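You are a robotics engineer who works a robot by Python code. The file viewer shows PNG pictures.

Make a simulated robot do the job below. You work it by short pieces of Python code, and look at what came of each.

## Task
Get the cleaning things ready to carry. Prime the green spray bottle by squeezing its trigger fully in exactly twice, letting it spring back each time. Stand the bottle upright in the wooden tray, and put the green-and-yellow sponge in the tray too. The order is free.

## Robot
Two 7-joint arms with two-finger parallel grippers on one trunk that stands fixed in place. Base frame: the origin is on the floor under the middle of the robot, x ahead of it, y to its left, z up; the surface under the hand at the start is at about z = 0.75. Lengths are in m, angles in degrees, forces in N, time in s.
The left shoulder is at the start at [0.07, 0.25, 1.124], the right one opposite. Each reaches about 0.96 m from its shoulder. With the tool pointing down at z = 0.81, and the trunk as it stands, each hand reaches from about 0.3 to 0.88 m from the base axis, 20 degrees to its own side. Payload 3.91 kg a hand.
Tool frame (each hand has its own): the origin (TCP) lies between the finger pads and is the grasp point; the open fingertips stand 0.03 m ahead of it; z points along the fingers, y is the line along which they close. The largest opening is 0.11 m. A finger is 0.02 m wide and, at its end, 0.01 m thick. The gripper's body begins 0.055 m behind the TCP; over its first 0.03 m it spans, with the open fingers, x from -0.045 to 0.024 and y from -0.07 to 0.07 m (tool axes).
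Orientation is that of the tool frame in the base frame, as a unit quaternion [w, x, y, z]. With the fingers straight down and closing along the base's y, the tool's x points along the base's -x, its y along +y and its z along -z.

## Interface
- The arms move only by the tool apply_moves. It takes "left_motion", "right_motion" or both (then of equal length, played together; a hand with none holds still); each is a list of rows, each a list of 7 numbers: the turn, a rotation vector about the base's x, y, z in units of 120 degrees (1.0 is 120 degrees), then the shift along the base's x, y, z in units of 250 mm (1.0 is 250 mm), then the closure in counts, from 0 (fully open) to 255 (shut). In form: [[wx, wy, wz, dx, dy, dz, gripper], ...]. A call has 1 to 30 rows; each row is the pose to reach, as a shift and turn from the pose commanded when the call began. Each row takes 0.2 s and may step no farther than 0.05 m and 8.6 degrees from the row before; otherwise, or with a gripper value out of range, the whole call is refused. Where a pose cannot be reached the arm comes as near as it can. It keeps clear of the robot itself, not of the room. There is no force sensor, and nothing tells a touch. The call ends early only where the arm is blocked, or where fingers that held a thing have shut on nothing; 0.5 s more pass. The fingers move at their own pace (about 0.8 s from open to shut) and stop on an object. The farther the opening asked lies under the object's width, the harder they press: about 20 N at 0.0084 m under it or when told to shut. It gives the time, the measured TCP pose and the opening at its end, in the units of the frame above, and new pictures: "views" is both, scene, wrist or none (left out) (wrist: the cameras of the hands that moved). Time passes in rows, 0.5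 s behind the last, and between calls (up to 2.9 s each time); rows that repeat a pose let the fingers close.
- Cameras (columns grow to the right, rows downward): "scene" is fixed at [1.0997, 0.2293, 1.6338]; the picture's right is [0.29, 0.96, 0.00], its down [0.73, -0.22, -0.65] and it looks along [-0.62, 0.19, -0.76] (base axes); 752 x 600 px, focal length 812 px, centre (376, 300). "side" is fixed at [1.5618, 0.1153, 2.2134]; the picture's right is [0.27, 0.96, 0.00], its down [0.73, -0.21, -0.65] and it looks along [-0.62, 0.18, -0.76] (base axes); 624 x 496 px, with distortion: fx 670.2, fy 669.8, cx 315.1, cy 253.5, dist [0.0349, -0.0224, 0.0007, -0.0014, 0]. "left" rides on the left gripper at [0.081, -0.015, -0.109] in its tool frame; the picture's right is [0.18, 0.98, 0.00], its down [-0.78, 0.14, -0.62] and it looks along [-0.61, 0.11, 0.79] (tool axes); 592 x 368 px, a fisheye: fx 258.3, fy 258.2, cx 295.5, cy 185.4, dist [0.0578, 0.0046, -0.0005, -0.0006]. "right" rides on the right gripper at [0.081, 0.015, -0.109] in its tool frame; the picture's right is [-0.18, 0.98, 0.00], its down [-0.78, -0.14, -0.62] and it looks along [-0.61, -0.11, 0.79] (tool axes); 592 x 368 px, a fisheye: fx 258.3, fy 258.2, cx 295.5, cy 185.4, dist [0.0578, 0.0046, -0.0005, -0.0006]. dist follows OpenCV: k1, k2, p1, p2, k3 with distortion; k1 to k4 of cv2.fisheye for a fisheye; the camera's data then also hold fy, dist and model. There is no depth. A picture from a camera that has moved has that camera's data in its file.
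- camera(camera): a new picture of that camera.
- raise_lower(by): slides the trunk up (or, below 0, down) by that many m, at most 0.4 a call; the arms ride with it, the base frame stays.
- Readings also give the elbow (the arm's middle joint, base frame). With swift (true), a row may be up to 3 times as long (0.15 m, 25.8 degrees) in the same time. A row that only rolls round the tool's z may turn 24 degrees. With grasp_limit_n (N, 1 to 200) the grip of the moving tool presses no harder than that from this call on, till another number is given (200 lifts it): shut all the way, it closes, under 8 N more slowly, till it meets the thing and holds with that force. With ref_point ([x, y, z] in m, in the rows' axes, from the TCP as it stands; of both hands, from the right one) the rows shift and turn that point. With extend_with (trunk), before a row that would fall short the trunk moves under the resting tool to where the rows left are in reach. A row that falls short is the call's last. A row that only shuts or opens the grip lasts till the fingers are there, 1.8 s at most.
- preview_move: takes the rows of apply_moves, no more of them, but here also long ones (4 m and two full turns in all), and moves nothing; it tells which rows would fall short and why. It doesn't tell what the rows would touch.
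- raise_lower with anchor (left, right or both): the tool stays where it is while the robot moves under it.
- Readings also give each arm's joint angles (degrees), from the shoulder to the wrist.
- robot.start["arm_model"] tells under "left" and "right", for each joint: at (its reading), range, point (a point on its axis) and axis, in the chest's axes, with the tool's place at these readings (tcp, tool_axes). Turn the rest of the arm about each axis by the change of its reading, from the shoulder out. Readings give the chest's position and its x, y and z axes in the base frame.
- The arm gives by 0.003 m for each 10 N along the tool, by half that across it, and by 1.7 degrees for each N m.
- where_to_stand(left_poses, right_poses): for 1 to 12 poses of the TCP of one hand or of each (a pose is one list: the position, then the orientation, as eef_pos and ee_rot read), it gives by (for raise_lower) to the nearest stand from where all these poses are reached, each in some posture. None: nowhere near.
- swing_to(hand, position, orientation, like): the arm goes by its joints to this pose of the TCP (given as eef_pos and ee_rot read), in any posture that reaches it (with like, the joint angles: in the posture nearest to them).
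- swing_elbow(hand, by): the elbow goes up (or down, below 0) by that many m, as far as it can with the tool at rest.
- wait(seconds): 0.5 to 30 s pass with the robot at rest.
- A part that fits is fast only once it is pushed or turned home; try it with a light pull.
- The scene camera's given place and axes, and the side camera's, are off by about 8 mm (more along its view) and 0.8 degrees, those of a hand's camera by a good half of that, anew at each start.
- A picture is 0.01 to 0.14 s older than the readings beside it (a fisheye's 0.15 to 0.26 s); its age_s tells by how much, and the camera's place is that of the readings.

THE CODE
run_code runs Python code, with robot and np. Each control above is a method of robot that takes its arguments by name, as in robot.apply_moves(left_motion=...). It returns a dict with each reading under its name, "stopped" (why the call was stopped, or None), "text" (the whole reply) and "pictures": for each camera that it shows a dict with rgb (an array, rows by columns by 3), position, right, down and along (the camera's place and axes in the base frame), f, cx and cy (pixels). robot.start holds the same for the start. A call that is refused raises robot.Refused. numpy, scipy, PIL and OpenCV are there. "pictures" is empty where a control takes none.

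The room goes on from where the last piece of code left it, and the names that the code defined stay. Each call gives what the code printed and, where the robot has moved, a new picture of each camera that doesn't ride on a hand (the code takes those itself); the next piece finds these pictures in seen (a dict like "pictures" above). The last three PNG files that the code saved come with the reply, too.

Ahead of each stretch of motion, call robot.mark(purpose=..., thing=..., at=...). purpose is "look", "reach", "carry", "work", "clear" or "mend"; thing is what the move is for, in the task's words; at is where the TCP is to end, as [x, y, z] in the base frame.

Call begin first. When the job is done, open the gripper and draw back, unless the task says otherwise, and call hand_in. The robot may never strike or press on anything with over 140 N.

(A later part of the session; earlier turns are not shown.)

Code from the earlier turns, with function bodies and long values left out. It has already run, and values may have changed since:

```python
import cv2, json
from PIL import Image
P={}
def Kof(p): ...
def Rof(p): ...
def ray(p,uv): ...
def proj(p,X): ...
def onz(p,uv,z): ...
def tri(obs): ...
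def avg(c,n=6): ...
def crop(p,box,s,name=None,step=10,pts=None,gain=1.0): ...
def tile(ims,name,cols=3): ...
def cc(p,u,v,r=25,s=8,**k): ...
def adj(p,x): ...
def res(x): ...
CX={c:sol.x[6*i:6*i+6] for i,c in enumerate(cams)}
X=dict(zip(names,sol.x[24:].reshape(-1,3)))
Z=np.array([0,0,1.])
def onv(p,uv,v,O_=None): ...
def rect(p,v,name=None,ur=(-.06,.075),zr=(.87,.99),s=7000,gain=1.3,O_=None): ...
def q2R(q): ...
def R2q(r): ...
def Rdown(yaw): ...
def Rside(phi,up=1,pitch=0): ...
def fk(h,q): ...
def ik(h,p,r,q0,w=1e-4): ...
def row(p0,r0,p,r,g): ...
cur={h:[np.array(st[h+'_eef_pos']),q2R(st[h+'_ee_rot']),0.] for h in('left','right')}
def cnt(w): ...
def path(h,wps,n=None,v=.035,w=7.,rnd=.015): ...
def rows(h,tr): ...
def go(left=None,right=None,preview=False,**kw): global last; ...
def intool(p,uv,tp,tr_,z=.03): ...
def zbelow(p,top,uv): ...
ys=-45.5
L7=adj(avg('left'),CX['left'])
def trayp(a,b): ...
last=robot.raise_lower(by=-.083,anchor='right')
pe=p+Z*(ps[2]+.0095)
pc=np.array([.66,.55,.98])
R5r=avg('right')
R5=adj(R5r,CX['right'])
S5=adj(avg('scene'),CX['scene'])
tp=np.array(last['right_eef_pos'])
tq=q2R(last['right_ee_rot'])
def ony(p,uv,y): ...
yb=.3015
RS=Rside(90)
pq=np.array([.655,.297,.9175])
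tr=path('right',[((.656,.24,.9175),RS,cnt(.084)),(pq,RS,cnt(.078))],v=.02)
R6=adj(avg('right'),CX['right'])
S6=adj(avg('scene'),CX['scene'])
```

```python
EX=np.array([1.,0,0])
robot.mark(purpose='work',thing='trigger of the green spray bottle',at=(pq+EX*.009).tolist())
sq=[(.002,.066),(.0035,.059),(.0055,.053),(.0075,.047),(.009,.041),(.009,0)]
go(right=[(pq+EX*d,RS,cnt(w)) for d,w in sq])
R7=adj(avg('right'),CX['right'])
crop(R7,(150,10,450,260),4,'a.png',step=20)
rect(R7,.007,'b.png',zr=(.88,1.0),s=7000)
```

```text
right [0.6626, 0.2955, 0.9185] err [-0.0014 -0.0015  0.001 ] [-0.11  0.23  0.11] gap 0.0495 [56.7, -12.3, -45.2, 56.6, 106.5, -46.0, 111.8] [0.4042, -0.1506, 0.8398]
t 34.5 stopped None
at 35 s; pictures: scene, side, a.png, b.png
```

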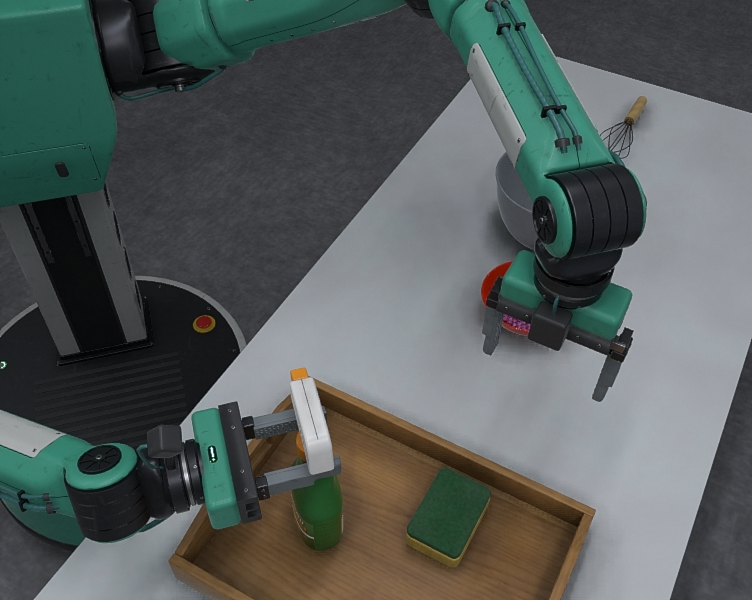

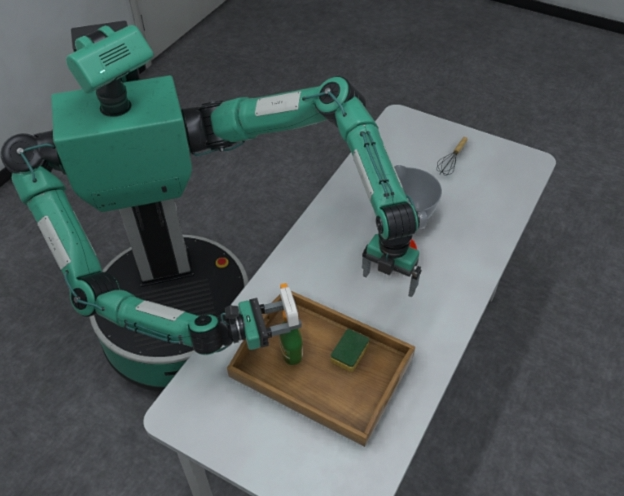

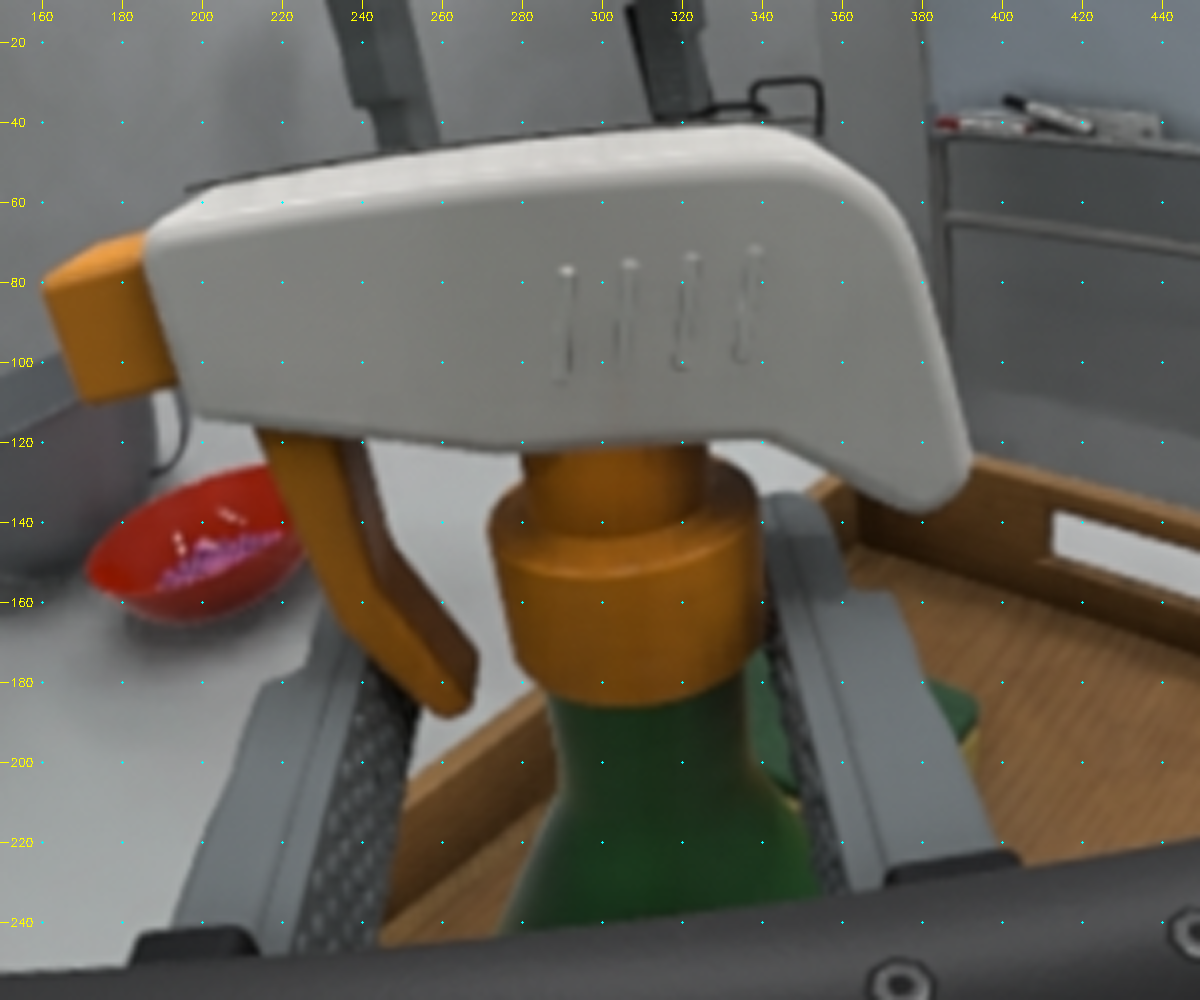

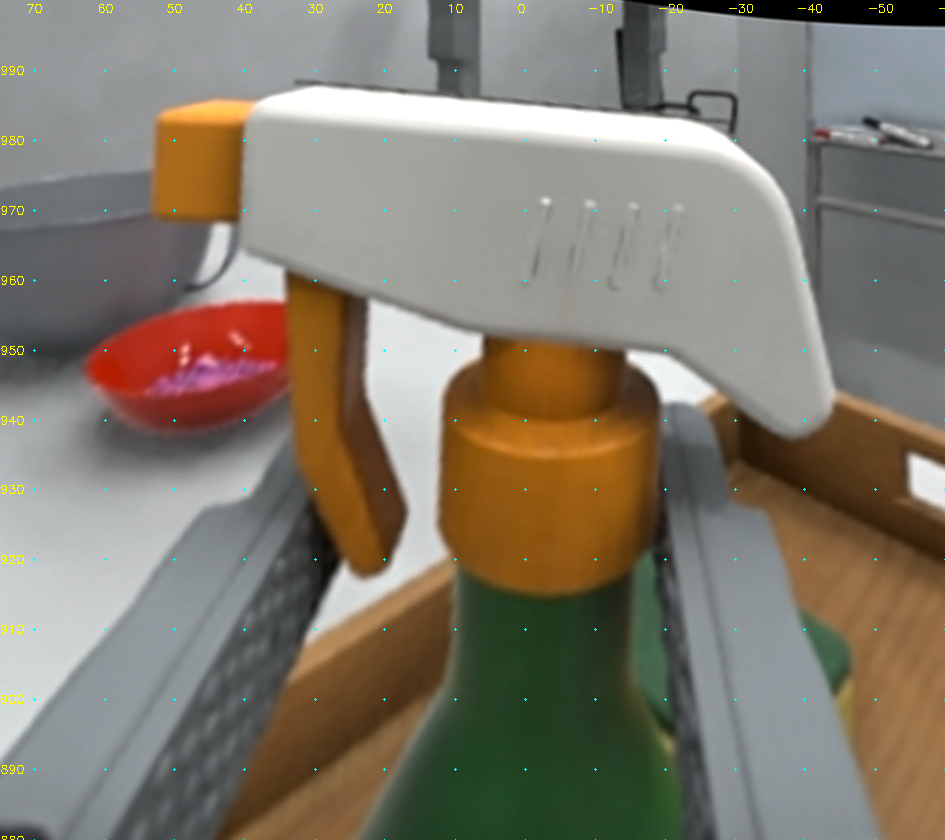

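```python
def trig_angle(p):
    s=7000;im=rect(p,.007,zr=(.88,1.0),s=s,gain=1.).astype(float)
    m=(im[...,0]-im[...,2]>45)&(im[...,1]>.5*im[...,0])&(im[...,2]<.35*im[...,0])
    zs=np.arange(.9475,.956,.0003);us=[]
    for z in zs:
        r_=m[int((1.0-z)*s)];xs=np.where(r_)[0];xs=xs[xs>150];us.append(.075-xs[0]/s)
    a=np.degrees(np.arctan(np.polyfit(zs,us,1)[0]))
    n,lab,stt,ce=cv2.connectedComponentsWithStats(m.astype(np.uint8))
    big=sorted([i for i in range(1,n) if stt[i,4]>4000],key=lambda i:ce[i,0])
    noz,tg,col=big[0],big[-2],big[-1]
    ys_,xs_=np.where(lab==tg);k=ys_>ys_.max()-20
    f=lambda x,y:np.array([.075-x/s,1-y/s])
    tip=f(xs_[k].mean(),ys_[k].mean());nz=f(*ce[noz]);cl=f(*ce[col])
    return dict(edge=round(a,1),tip=tip.round(4),noz=nz.round(4),col=cl.round(4),tip_col=round(np.linalg.norm(tip-cl),4))
print(trig_angle(R6));print(trig_angle(R7))
go(right=[(pq+EX*.007,RS,cnt(.046))]*2)
R8=adj(avg('right'),CX['right']);print(trig_angle(R8))
rect(R8,.007,'b.png',zr=(.88,1.0),s=7000)
```

```text
{'edge': np.float64(-16.0), 'tip': array([0.0416, 0.9153]), 'noz': array([0.0525, 0.9731]), 'col': array([1.000e-04, 9.297e-01]), 'tip_col': np.float64(0.044)}
{'edge': np.float64(0.5), 'tip': array([-0.003 ,  0.9167]), 'noz': array([0.0466, 0.9766]), 'col': array([-0.0489,  0.9359]), 'tip_col': np.float64(0.0498)}
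right [0.6611, 0.2955, 0.9181] err [-0.0009 -0.0015  0.0006] [-0.34 -0.46  0.11] gap 0.0507 [56.5, -12.0, -45.6, 57.5, 105.9, -45.6, 111.9] [0.4023, -0.1534, 0.8372]
t 35.1 stopped None
{'edge': np.float64(1.0), 'tip': array([-6.000e-04,  9.159e-01]), 'noz': array([0.0496, 0.9757]), 'col': array([-0.0466,  0.9356]), 'tip_col': np.float64(0.0499)}
at 35 s; pictures: scene, side, b.png
```

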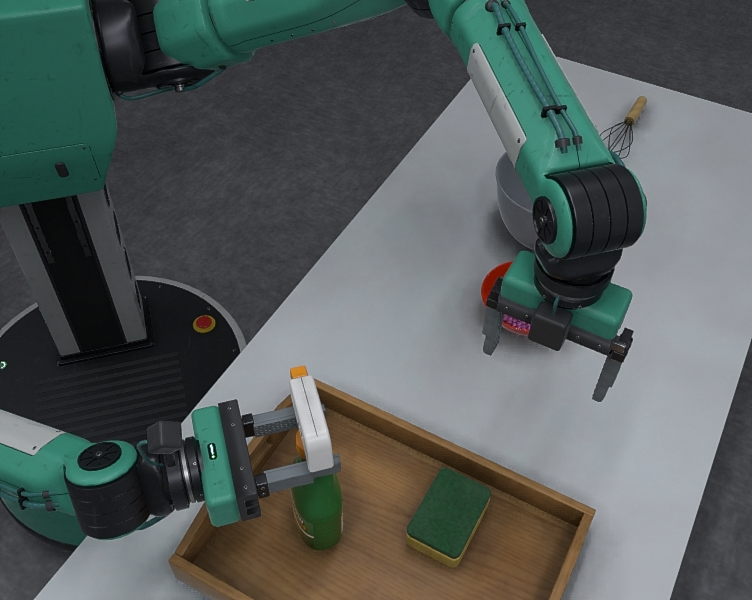

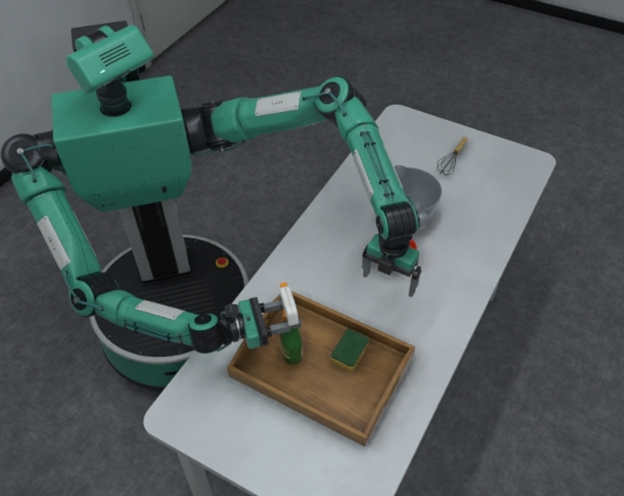

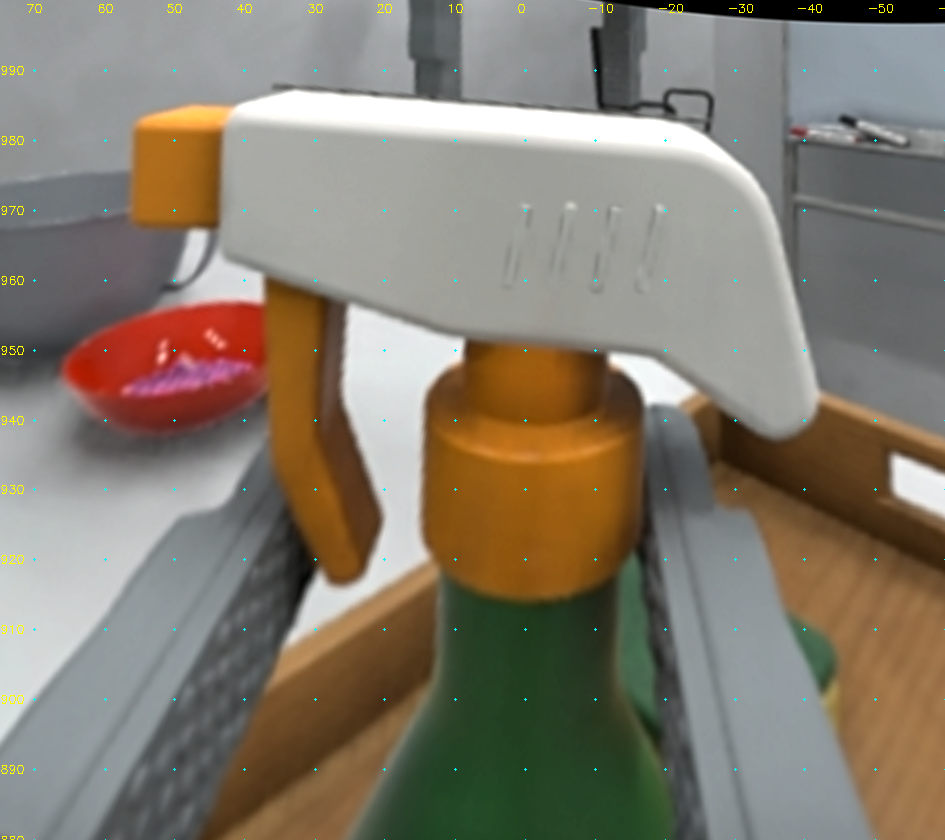

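```python
def measure(p):
    s=7000;im=rect(p,.007,zr=(.88,1.0),s=s,gain=1.).astype(float)
    m=(im[...,0]-im[...,2]>35)&(im[...,1]>.45*im[...,0])&(im[...,2]<.45*im[...,0]);m[:,670:]=0
    m=cv2.morphologyEx(m.astype(np.uint8),cv2.MORPH_OPEN,np.ones((9,9)))
    n,lab,stt,ce=cv2.connectedComponentsWithStats(m)
    big=sorted([i for i in range(1,n) if stt[i,4]>6000],key=lambda i:ce[i,0])
    noz,tg,col=big[:3];f=lambda x,y:np.array([.075-x/s,1-y/s])
    ys_,xs_=np.where(lab==tg);k=ys_>ys_.max()-20
    tip=f(xs_[k].mean(),ys_[k].mean());nz=f(*ce[noz]);cl=f(*ce[col])
    a=np.arctan2(*(nz-cl)[::-1]);return tip,nz,cl,a
m0=measure(R6)
def rel(p):
    tip,nz,cl,a=measure(p);d=a-m0[3];c,s_=np.cos(-d),np.sin(-d)
    sc=np.linalg.norm(m0[1]-m0[2])/np.linalg.norm(nz-cl)
    t=m0[2]+sc*np.array([[c,-s_],[s_,c]])@(tip-cl)
    return 'tip travel mm',((t-m0[0])*1000).round(1),'tilt',np.degrees(d).round(1),'collar shift',((cl-m0[2])*1000).round(1),sc.round(3)
R9=adj(avg('right'),CX['right'])
for p_ in(R6,R7,R8,R9): print(rel(p_))
S9=adj(avg('scene'),CX['scene'])
tile([crop(S6,(260,355,370,565),5,step=20,gain=1.3),crop(S9,(260,355,370,565),5,step=20,gain=1.3)],'a.png',2)
```

```text
('tip travel mm', array([0., 0.]), 'tilt', np.float64(0.0), 'collar shift', array([0., 0.]), np.float64(1.0))
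('tip travel mm', array([-22.7,  18.1]), 'tilt', np.float64(17.2), 'collar shift', array([  9.4, -16.5]), np.float64(0.846))
('tip travel mm', array([-22.3,  17.3]), 'tilt', np.float64(16.7), 'collar shift', array([ 12., -17.]), np.float64(0.849))
('tip travel mm', array([-22.3,  17.3]), 'tilt', np.float64(16.8), 'collar shift', array([ 12. , -17.1]), np.float64(0.849))
at 35 s; pictures: a.png
```

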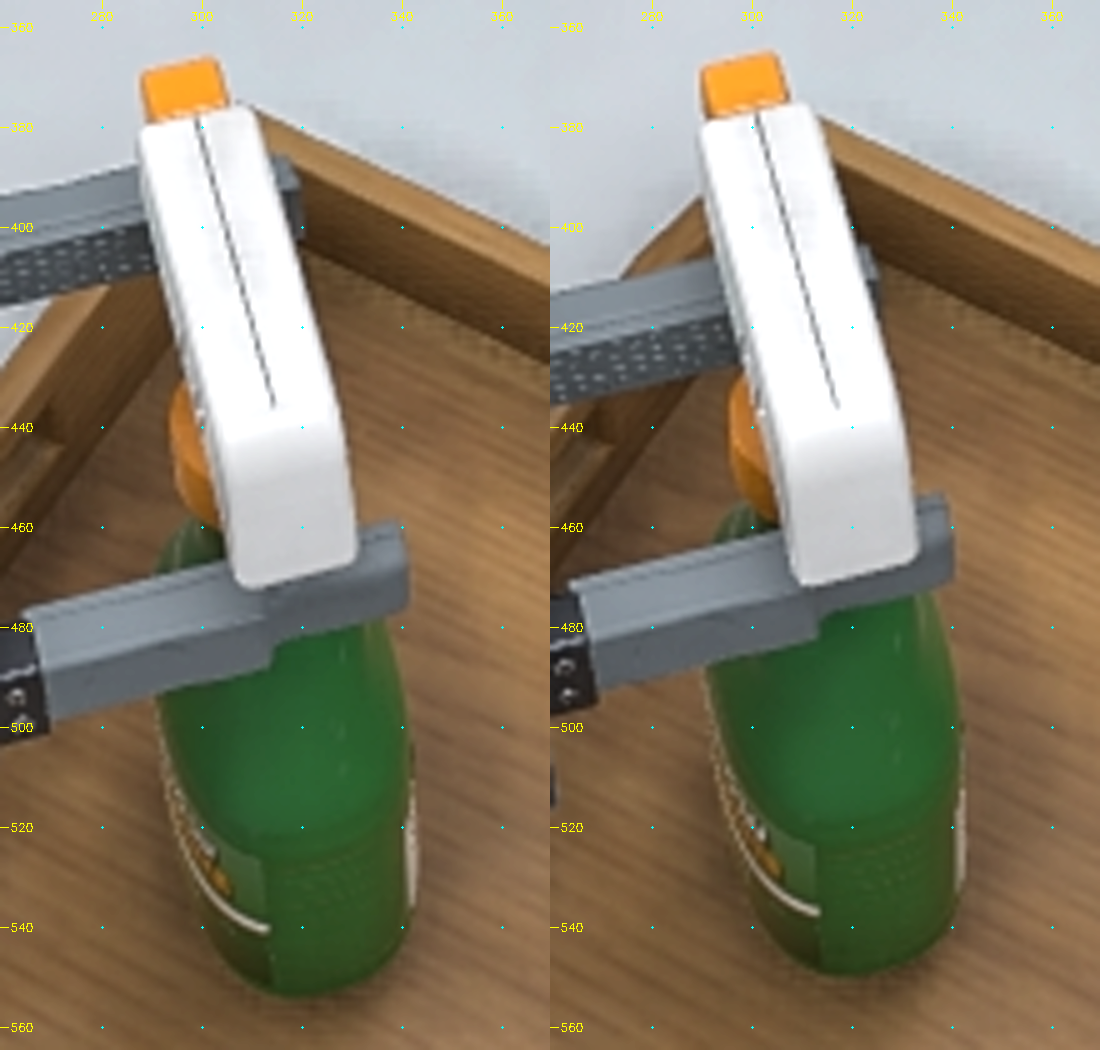

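```python
s_=7000
def feat(p):
    im=rect(p,.007,zr=(.88,1.0),s=s_,gain=1.).astype(np.float32)
    o=np.clip(((np.minimum(im[...,0],im[...,1]*1.5)-im[...,2])/(im.sum(2)+10)-.1)/.2,0,1)*(im[...,0]>im[...,1]*1.15)
    return cv2.GaussianBlur(o.astype(np.float32),(0,0),3),im
f0,i0=feat(R6)
def loc(f,box,sr=70):
    x0,y0,x1,y1=box;r_=cv2.matchTemplate(f[y0-sr:y1+sr,x0-sr:x1+sr],f0[y0:y1,x0:x1],cv2.TM_CCOEFF_NORMED);_,sc,_,l=cv2.minMaxLoc(r_)
    c=np.array([(x0+x1)/2,(y0+y1)/2]);return c,c+np.array(l)-sr
def rel(p):
    f,im=feat(p);a0,a1=loc(f,(95,110,215,262));b0,b1=loc(f,(420,480,635,640))
    M,_=cv2.estimateAffinePartial2D(np.float32([a1,b1]),np.float32([a0,b0]))
    fw=cv2.warpAffine(f,M,f.shape[::-1]);iw=cv2.warpAffine(im,M,f.shape[::-1])
    def edge(ya,yb):
        yy=np.arange(ya,yb);xx=[170+np.argmax(fw[y,170:]>.5) for y in yy];return np.degrees(np.arctan(np.polyfit(yy,xx,1)[0])).round(1),round(75-np.mean(xx)/7,1)
    print('tilt',np.degrees(np.arctan2(M[0,1],M[0,0])).round(1),'collar shift mm (x,-z)',((b1-b0)/7).round(1),'upper',edge(320,420),'lower',edge(500,560))
    return np.clip(iw*1.3,0,255).astype(np.uint8)[80:680,80:680]
tile([rel(p_) for p_ in(R6,R7,R9)],'a.png')
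```

```text
tilt -0.0 collar shift mm (x,-z) [0. 0.] upper (np.float64(-9.1), np.float64(44.5)) lower (np.float64(9.9), np.float64(45.8))
tilt 1.6 collar shift mm (x,-z) [ 3.1 -3.6] upper (np.float64(4.0), np.float64(39.5)) lower (np.float64(18.2), np.float64(34.8))
tilt 1.1 collar shift mm (x,-z) [ 0.7 -2.7] upper (np.float64(4.0), np.float64(39.8)) lower (np.float64(19.7), np.float64(35.3))
at 35 s; pictures: a.png
```

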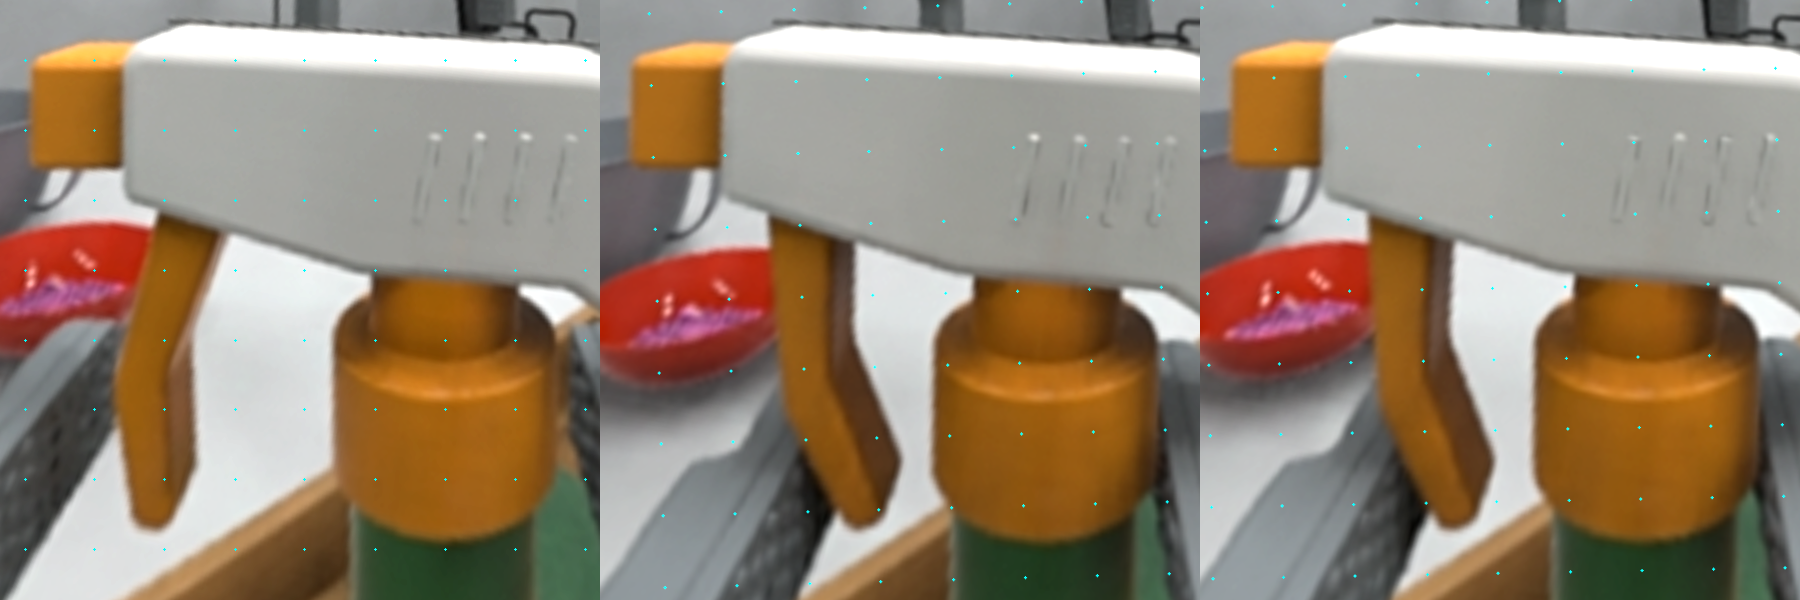

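```python
go(right=[(pq+EX*.007,RS,cnt(.0428))]*2)
R10=adj(avg('right'),CX['right'])
tile([rel(p_)[300:560,150:400].repeat(2,0).repeat(2,1) for p_ in(R7,R9,R10)],'a.png')
```

```text
right [0.6611, 0.2954, 0.9184] err [-0.0009 -0.0016  0.0009] [-0.4  -0.06  0.17] gap 0.0498 [56.5, -12.0, -45.6, 57.5, 106.0, -45.6, 112.3] [0.4005, -0.1528, 0.8392]
t 36.3 stopped None
tilt 1.6 collar shift mm (x,-z) [ 3.1 -3.6] upper (np.float64(4.0), np.float64(39.5)) lower (np.float64(18.2), np.float64(34.8))
tilt 1.1 collar shift mm (x,-z) [ 0.7 -2.7] upper (np.float64(4.0), np.float64(39.8)) lower (np.float64(19.7), np.float64(35.3))
tilt 1.3 collar shift mm (x,-z) [-0.1 -3.3] upper (np.float64(5.4), np.float64(39.6)) lower (np.float64(18.6), np.float64(34.7))
at 36 s; pictures: scene, side, a.png
```

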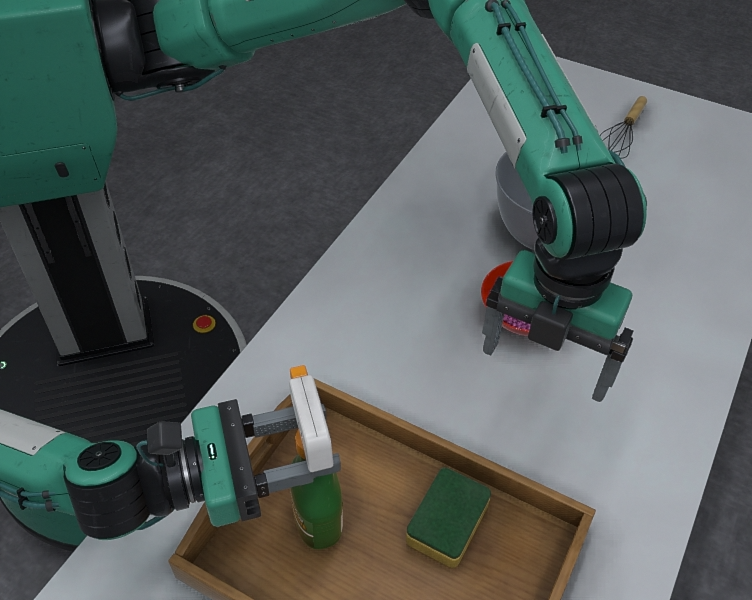

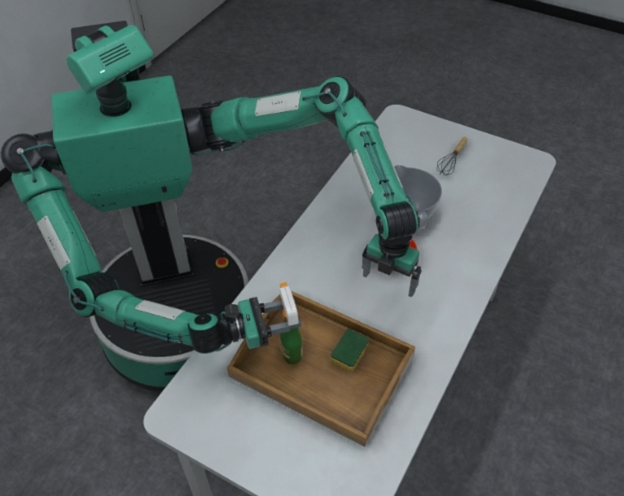

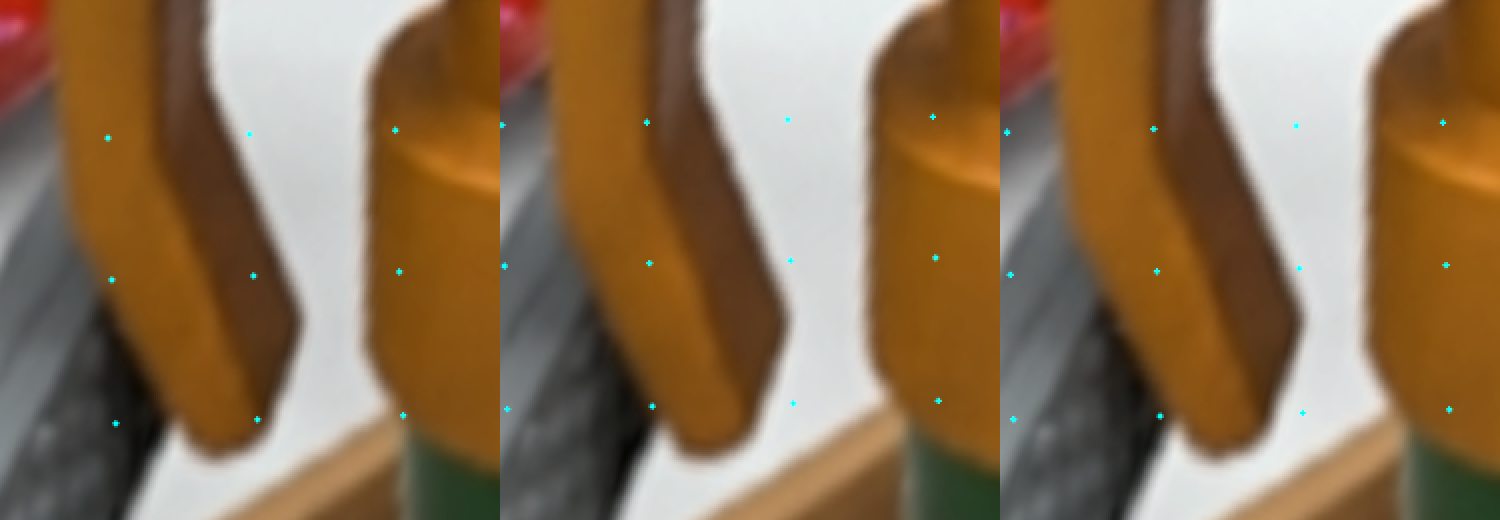

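```python
rl=[(.0068,.049),(.005,.055),(.003,.061),(.0015,.067),(.001,.074)]
go(right=[(pq+EX*d-Z*.0005,RS,cnt(w)) for d,w in rl])
R11=adj(avg('right'),CX['right'])
tile([rel(p_) for p_ in(R6,R11)],'a.png',2)
rect(R11,.007,'b.png',zr=(.88,1.0),s=7000)
```

```text
right [0.6545, 0.2941, 0.918] err [-0.0015 -0.0029  0.001 ] [-0.46  0.    0.23] gap 0.0741 [55.9, -11.5, -46.1, 59.1, 105.4, -45.1, 113.4] [0.4009, -0.1546, 0.8313]
t 37.8 stopped None
tilt -0.0 collar shift mm (x,-z) [0. 0.] upper (np.float64(-9.1), np.float64(44.5)) lower (np.float64(9.9), np.float64(45.8))
tilt -0.5 collar shift mm (x,-z) [-0.9 -1.9] upper (np.float64(-10.7), np.float64(44.5)) lower (np.float64(8.5), np.float64(47.5))
at 38 s; pictures: scene, side, a.png, b.png
```

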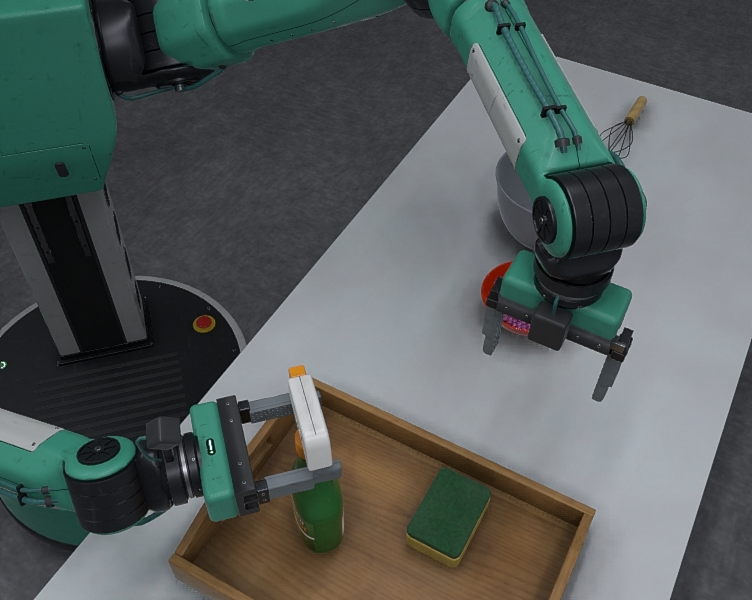

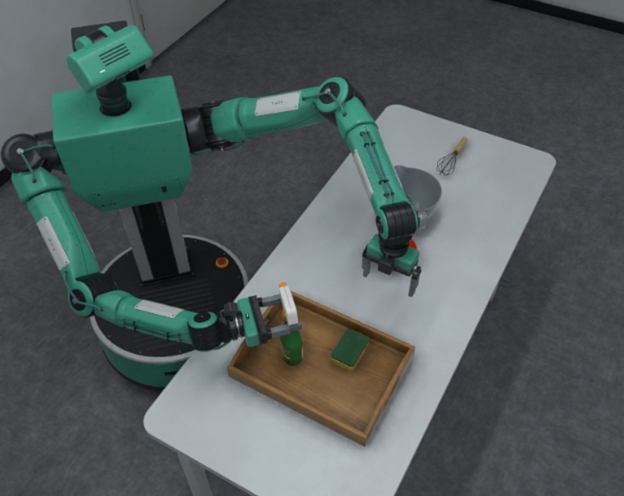

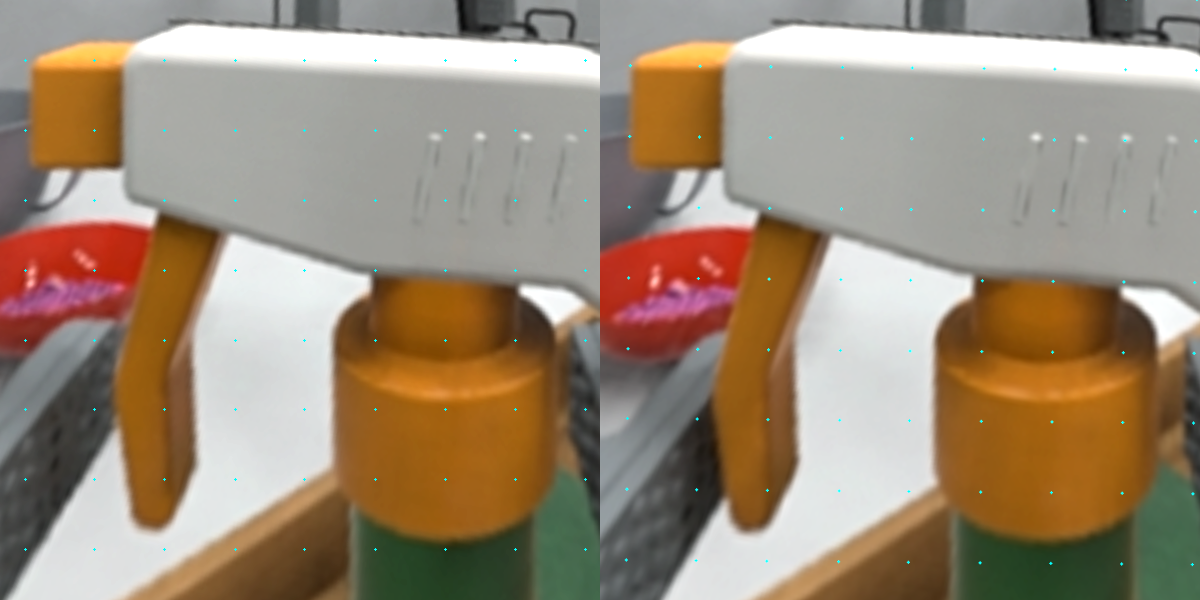

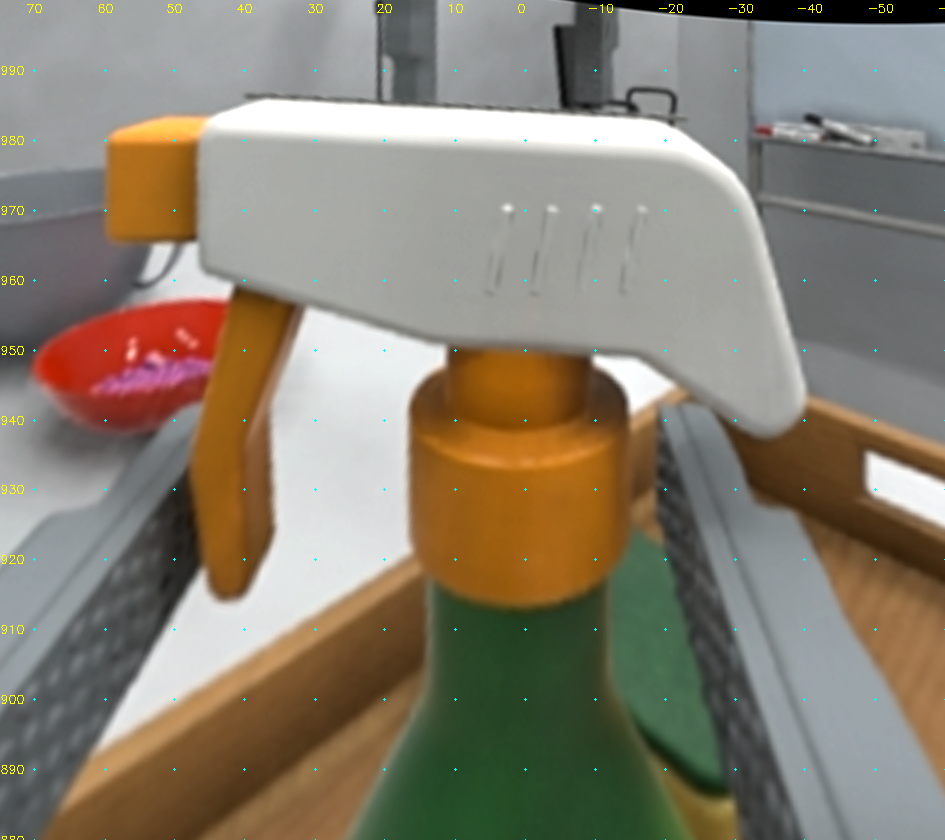

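```python
robot.mark(purpose='work',thing='trigger of the green spray bottle',at=(pq+EX*.006).tolist())
sq=[(.0005,.065),(.002,.058),(.004,.051),(.0055,.045),(.006,.040),(.006,0)]
go(right=[(pq+EX*d-Z*.0005,RS,cnt(w)) for d,w in sq])
R12=adj(avg('right'),CX['right'])
tile([rel(p_) for p_ in(R7,R12)],'a.png',2)
```

```text
right [0.6597, 0.2937, 0.9183] err [-0.0013 -0.0033  0.0013] [-0.06  0.06 -0.17] gap 0.0496 [56.1, -12.0, -45.3, 57.8, 105.8, -45.5, 112.3] [0.3996, -0.1525, 0.838]
t 39.7 stopped None
tilt 1.6 collar shift mm (x,-z) [ 3.1 -3.6] upper (np.float64(4.0), np.float64(39.5)) lower (np.float64(18.2), np.float64(34.8))
tilt 1.0 collar shift mm (x,-z) [-0.7 -4. ] upper (np.float64(2.7), np.float64(39.5)) lower (np.float64(19.7), np.float64(34.7))
at 40 s; pictures: scene, side, a.png
```

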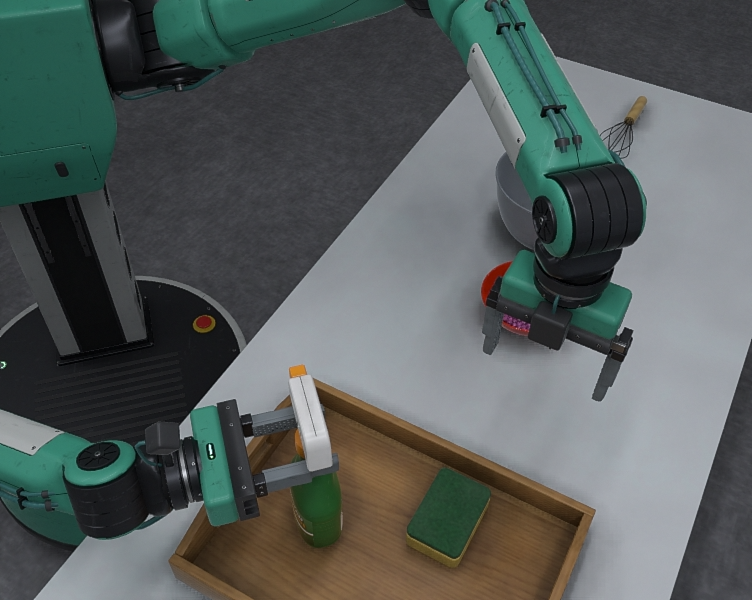

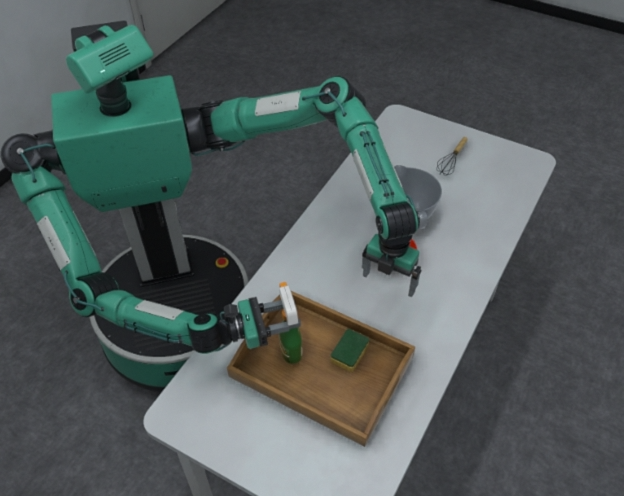

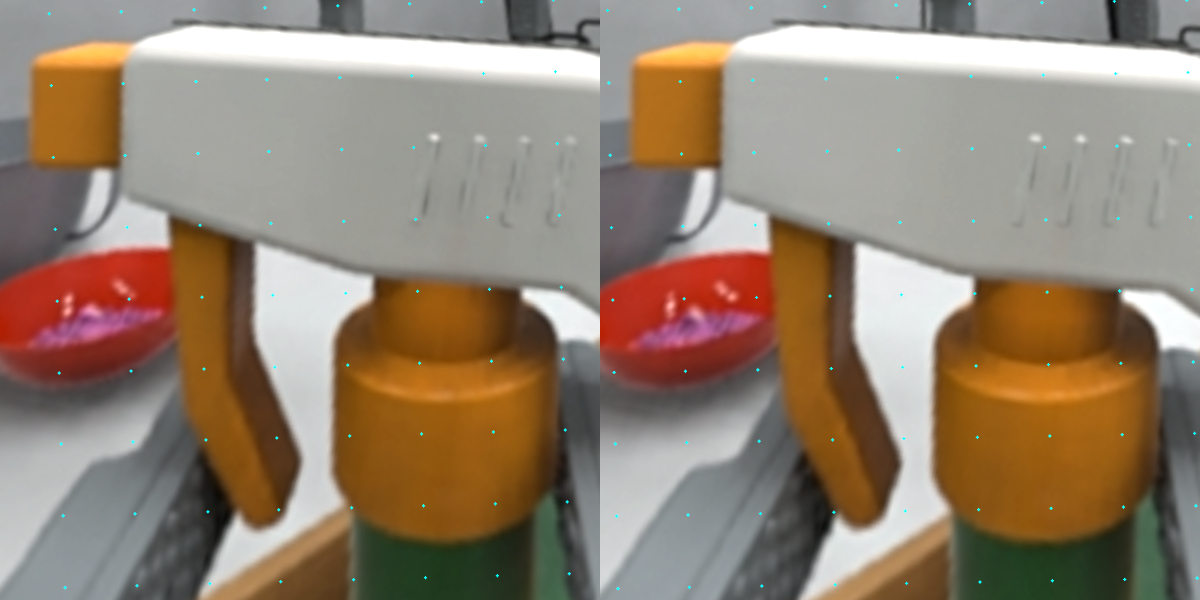

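```python
pend=pq+[0,-.15,.015]
robot.mark(purpose='clear',thing='green spray bottle',at=pend.tolist())
rl=[(.006,.046),(.005,.052),(.003,.058),(.001,.065),(0,.076),(0,.095)]
tr=[(pq+EX*d-Z*.0007,RS,cnt(w)) for d,w in rl]+[(pq+[0,-dy,dz],RS,0) for dy,dz in[(.008,-.0007),(.03,-.0007),(.06,0),(.095,.004),(.125,.01),(.143,.014),(.15,.015)]]
go(right=tr,preview=True)
go(right=tr)
R13=adj(avg('right'),CX['right']);S13=avg('scene')
Image.fromarray(R13['rgb']).resize((1184,736),Image.LANCZOS).save('a.png')
tile([rect(R5,.007,zr=(.88,1.0),s=5000),rect(R13,.007,zr=(.88,1.0),s=5000)],'b.png',2)
Image.fromarray(((S13['rgb'].astype(int)+P['scene']['rgb'])//2).astype(np.uint8)).save('c.png')
```

```text
13 every row is in reach
right [0.6525, 0.1437, 0.9319] err [-0.0025 -0.0033 -0.0006] [-0.46 -0.11 -0.11] gap 0.1097 [51.8, 6.6, -43.5, 78.5, 108.5, -49.6, 120.6] [0.3966, -0.2831, 0.808]
t 43.6 stopped None
at 44 s; pictures: scene, side, a.png, b.png, c.png
```

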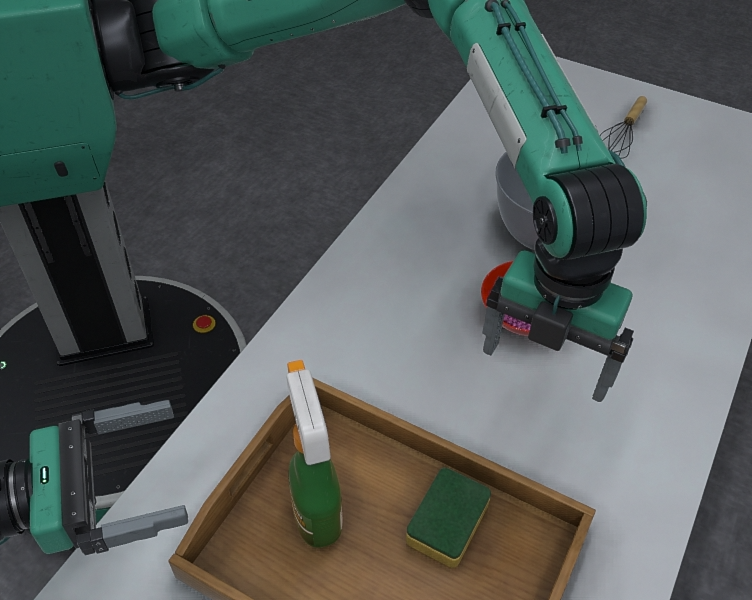

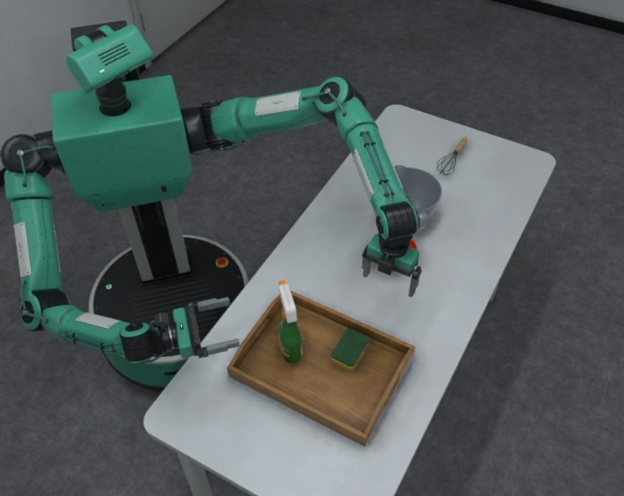

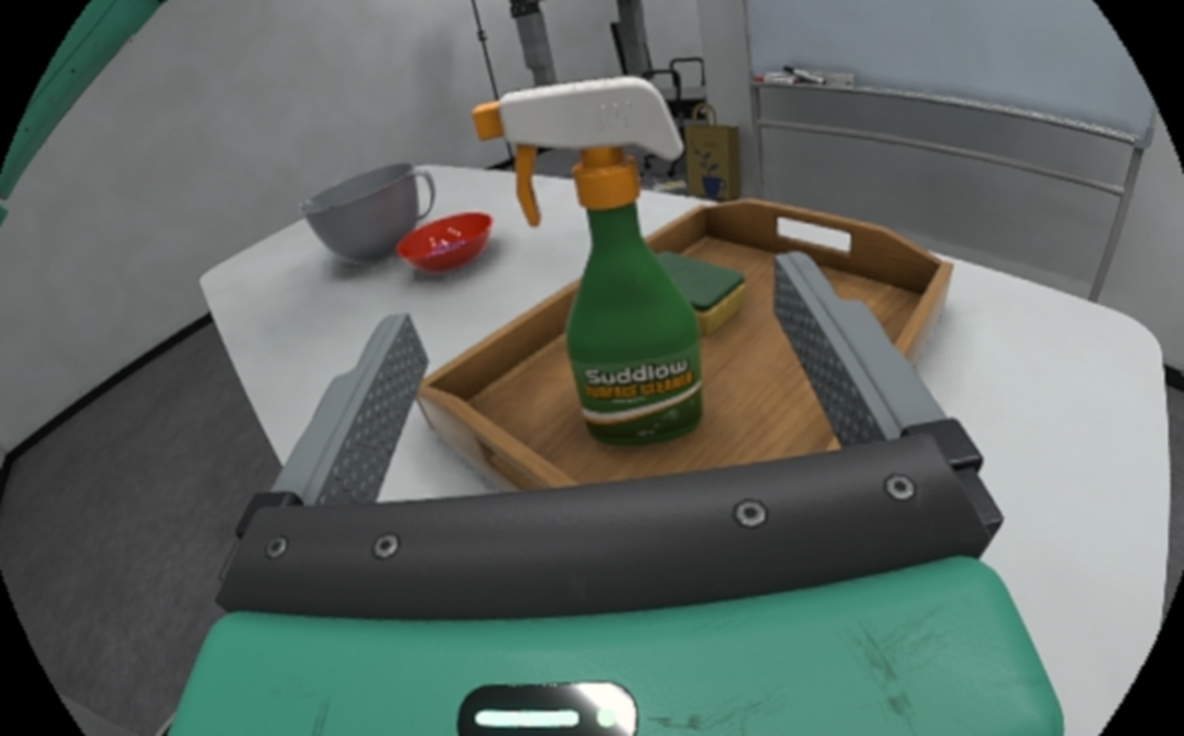

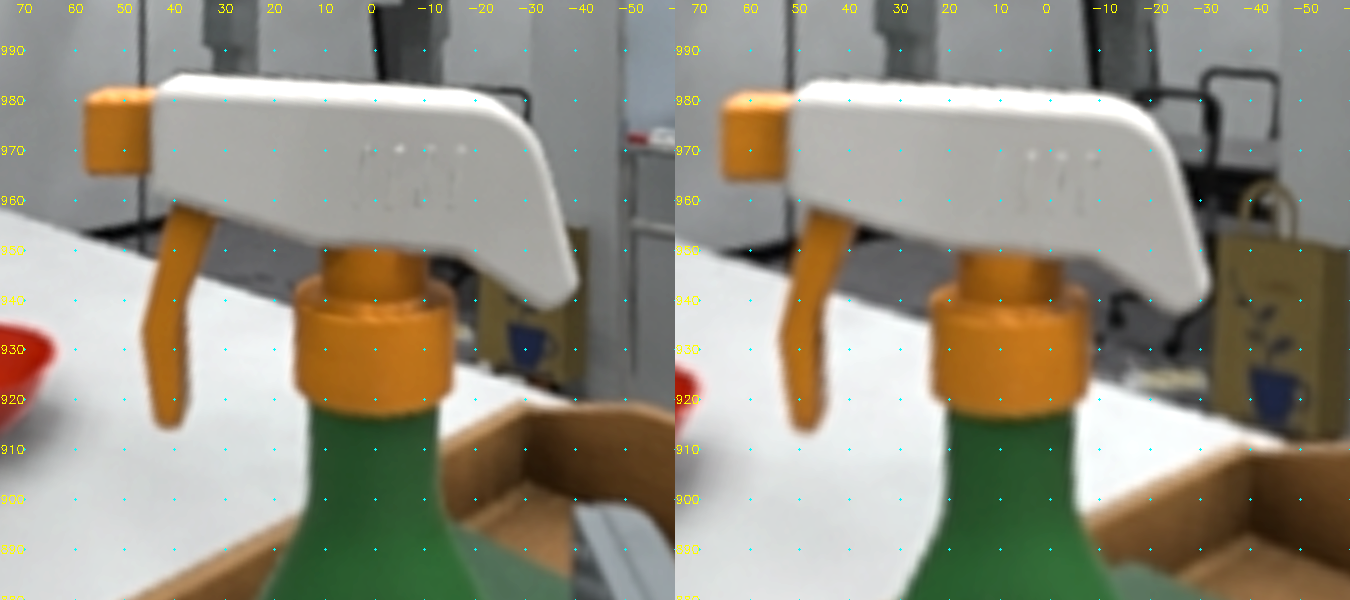

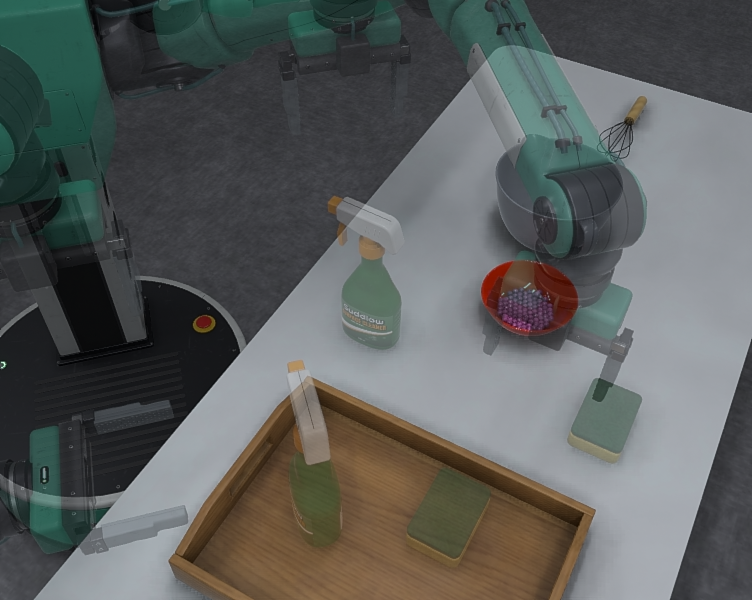

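Request:
hand_in()

```text
Handed in.
```

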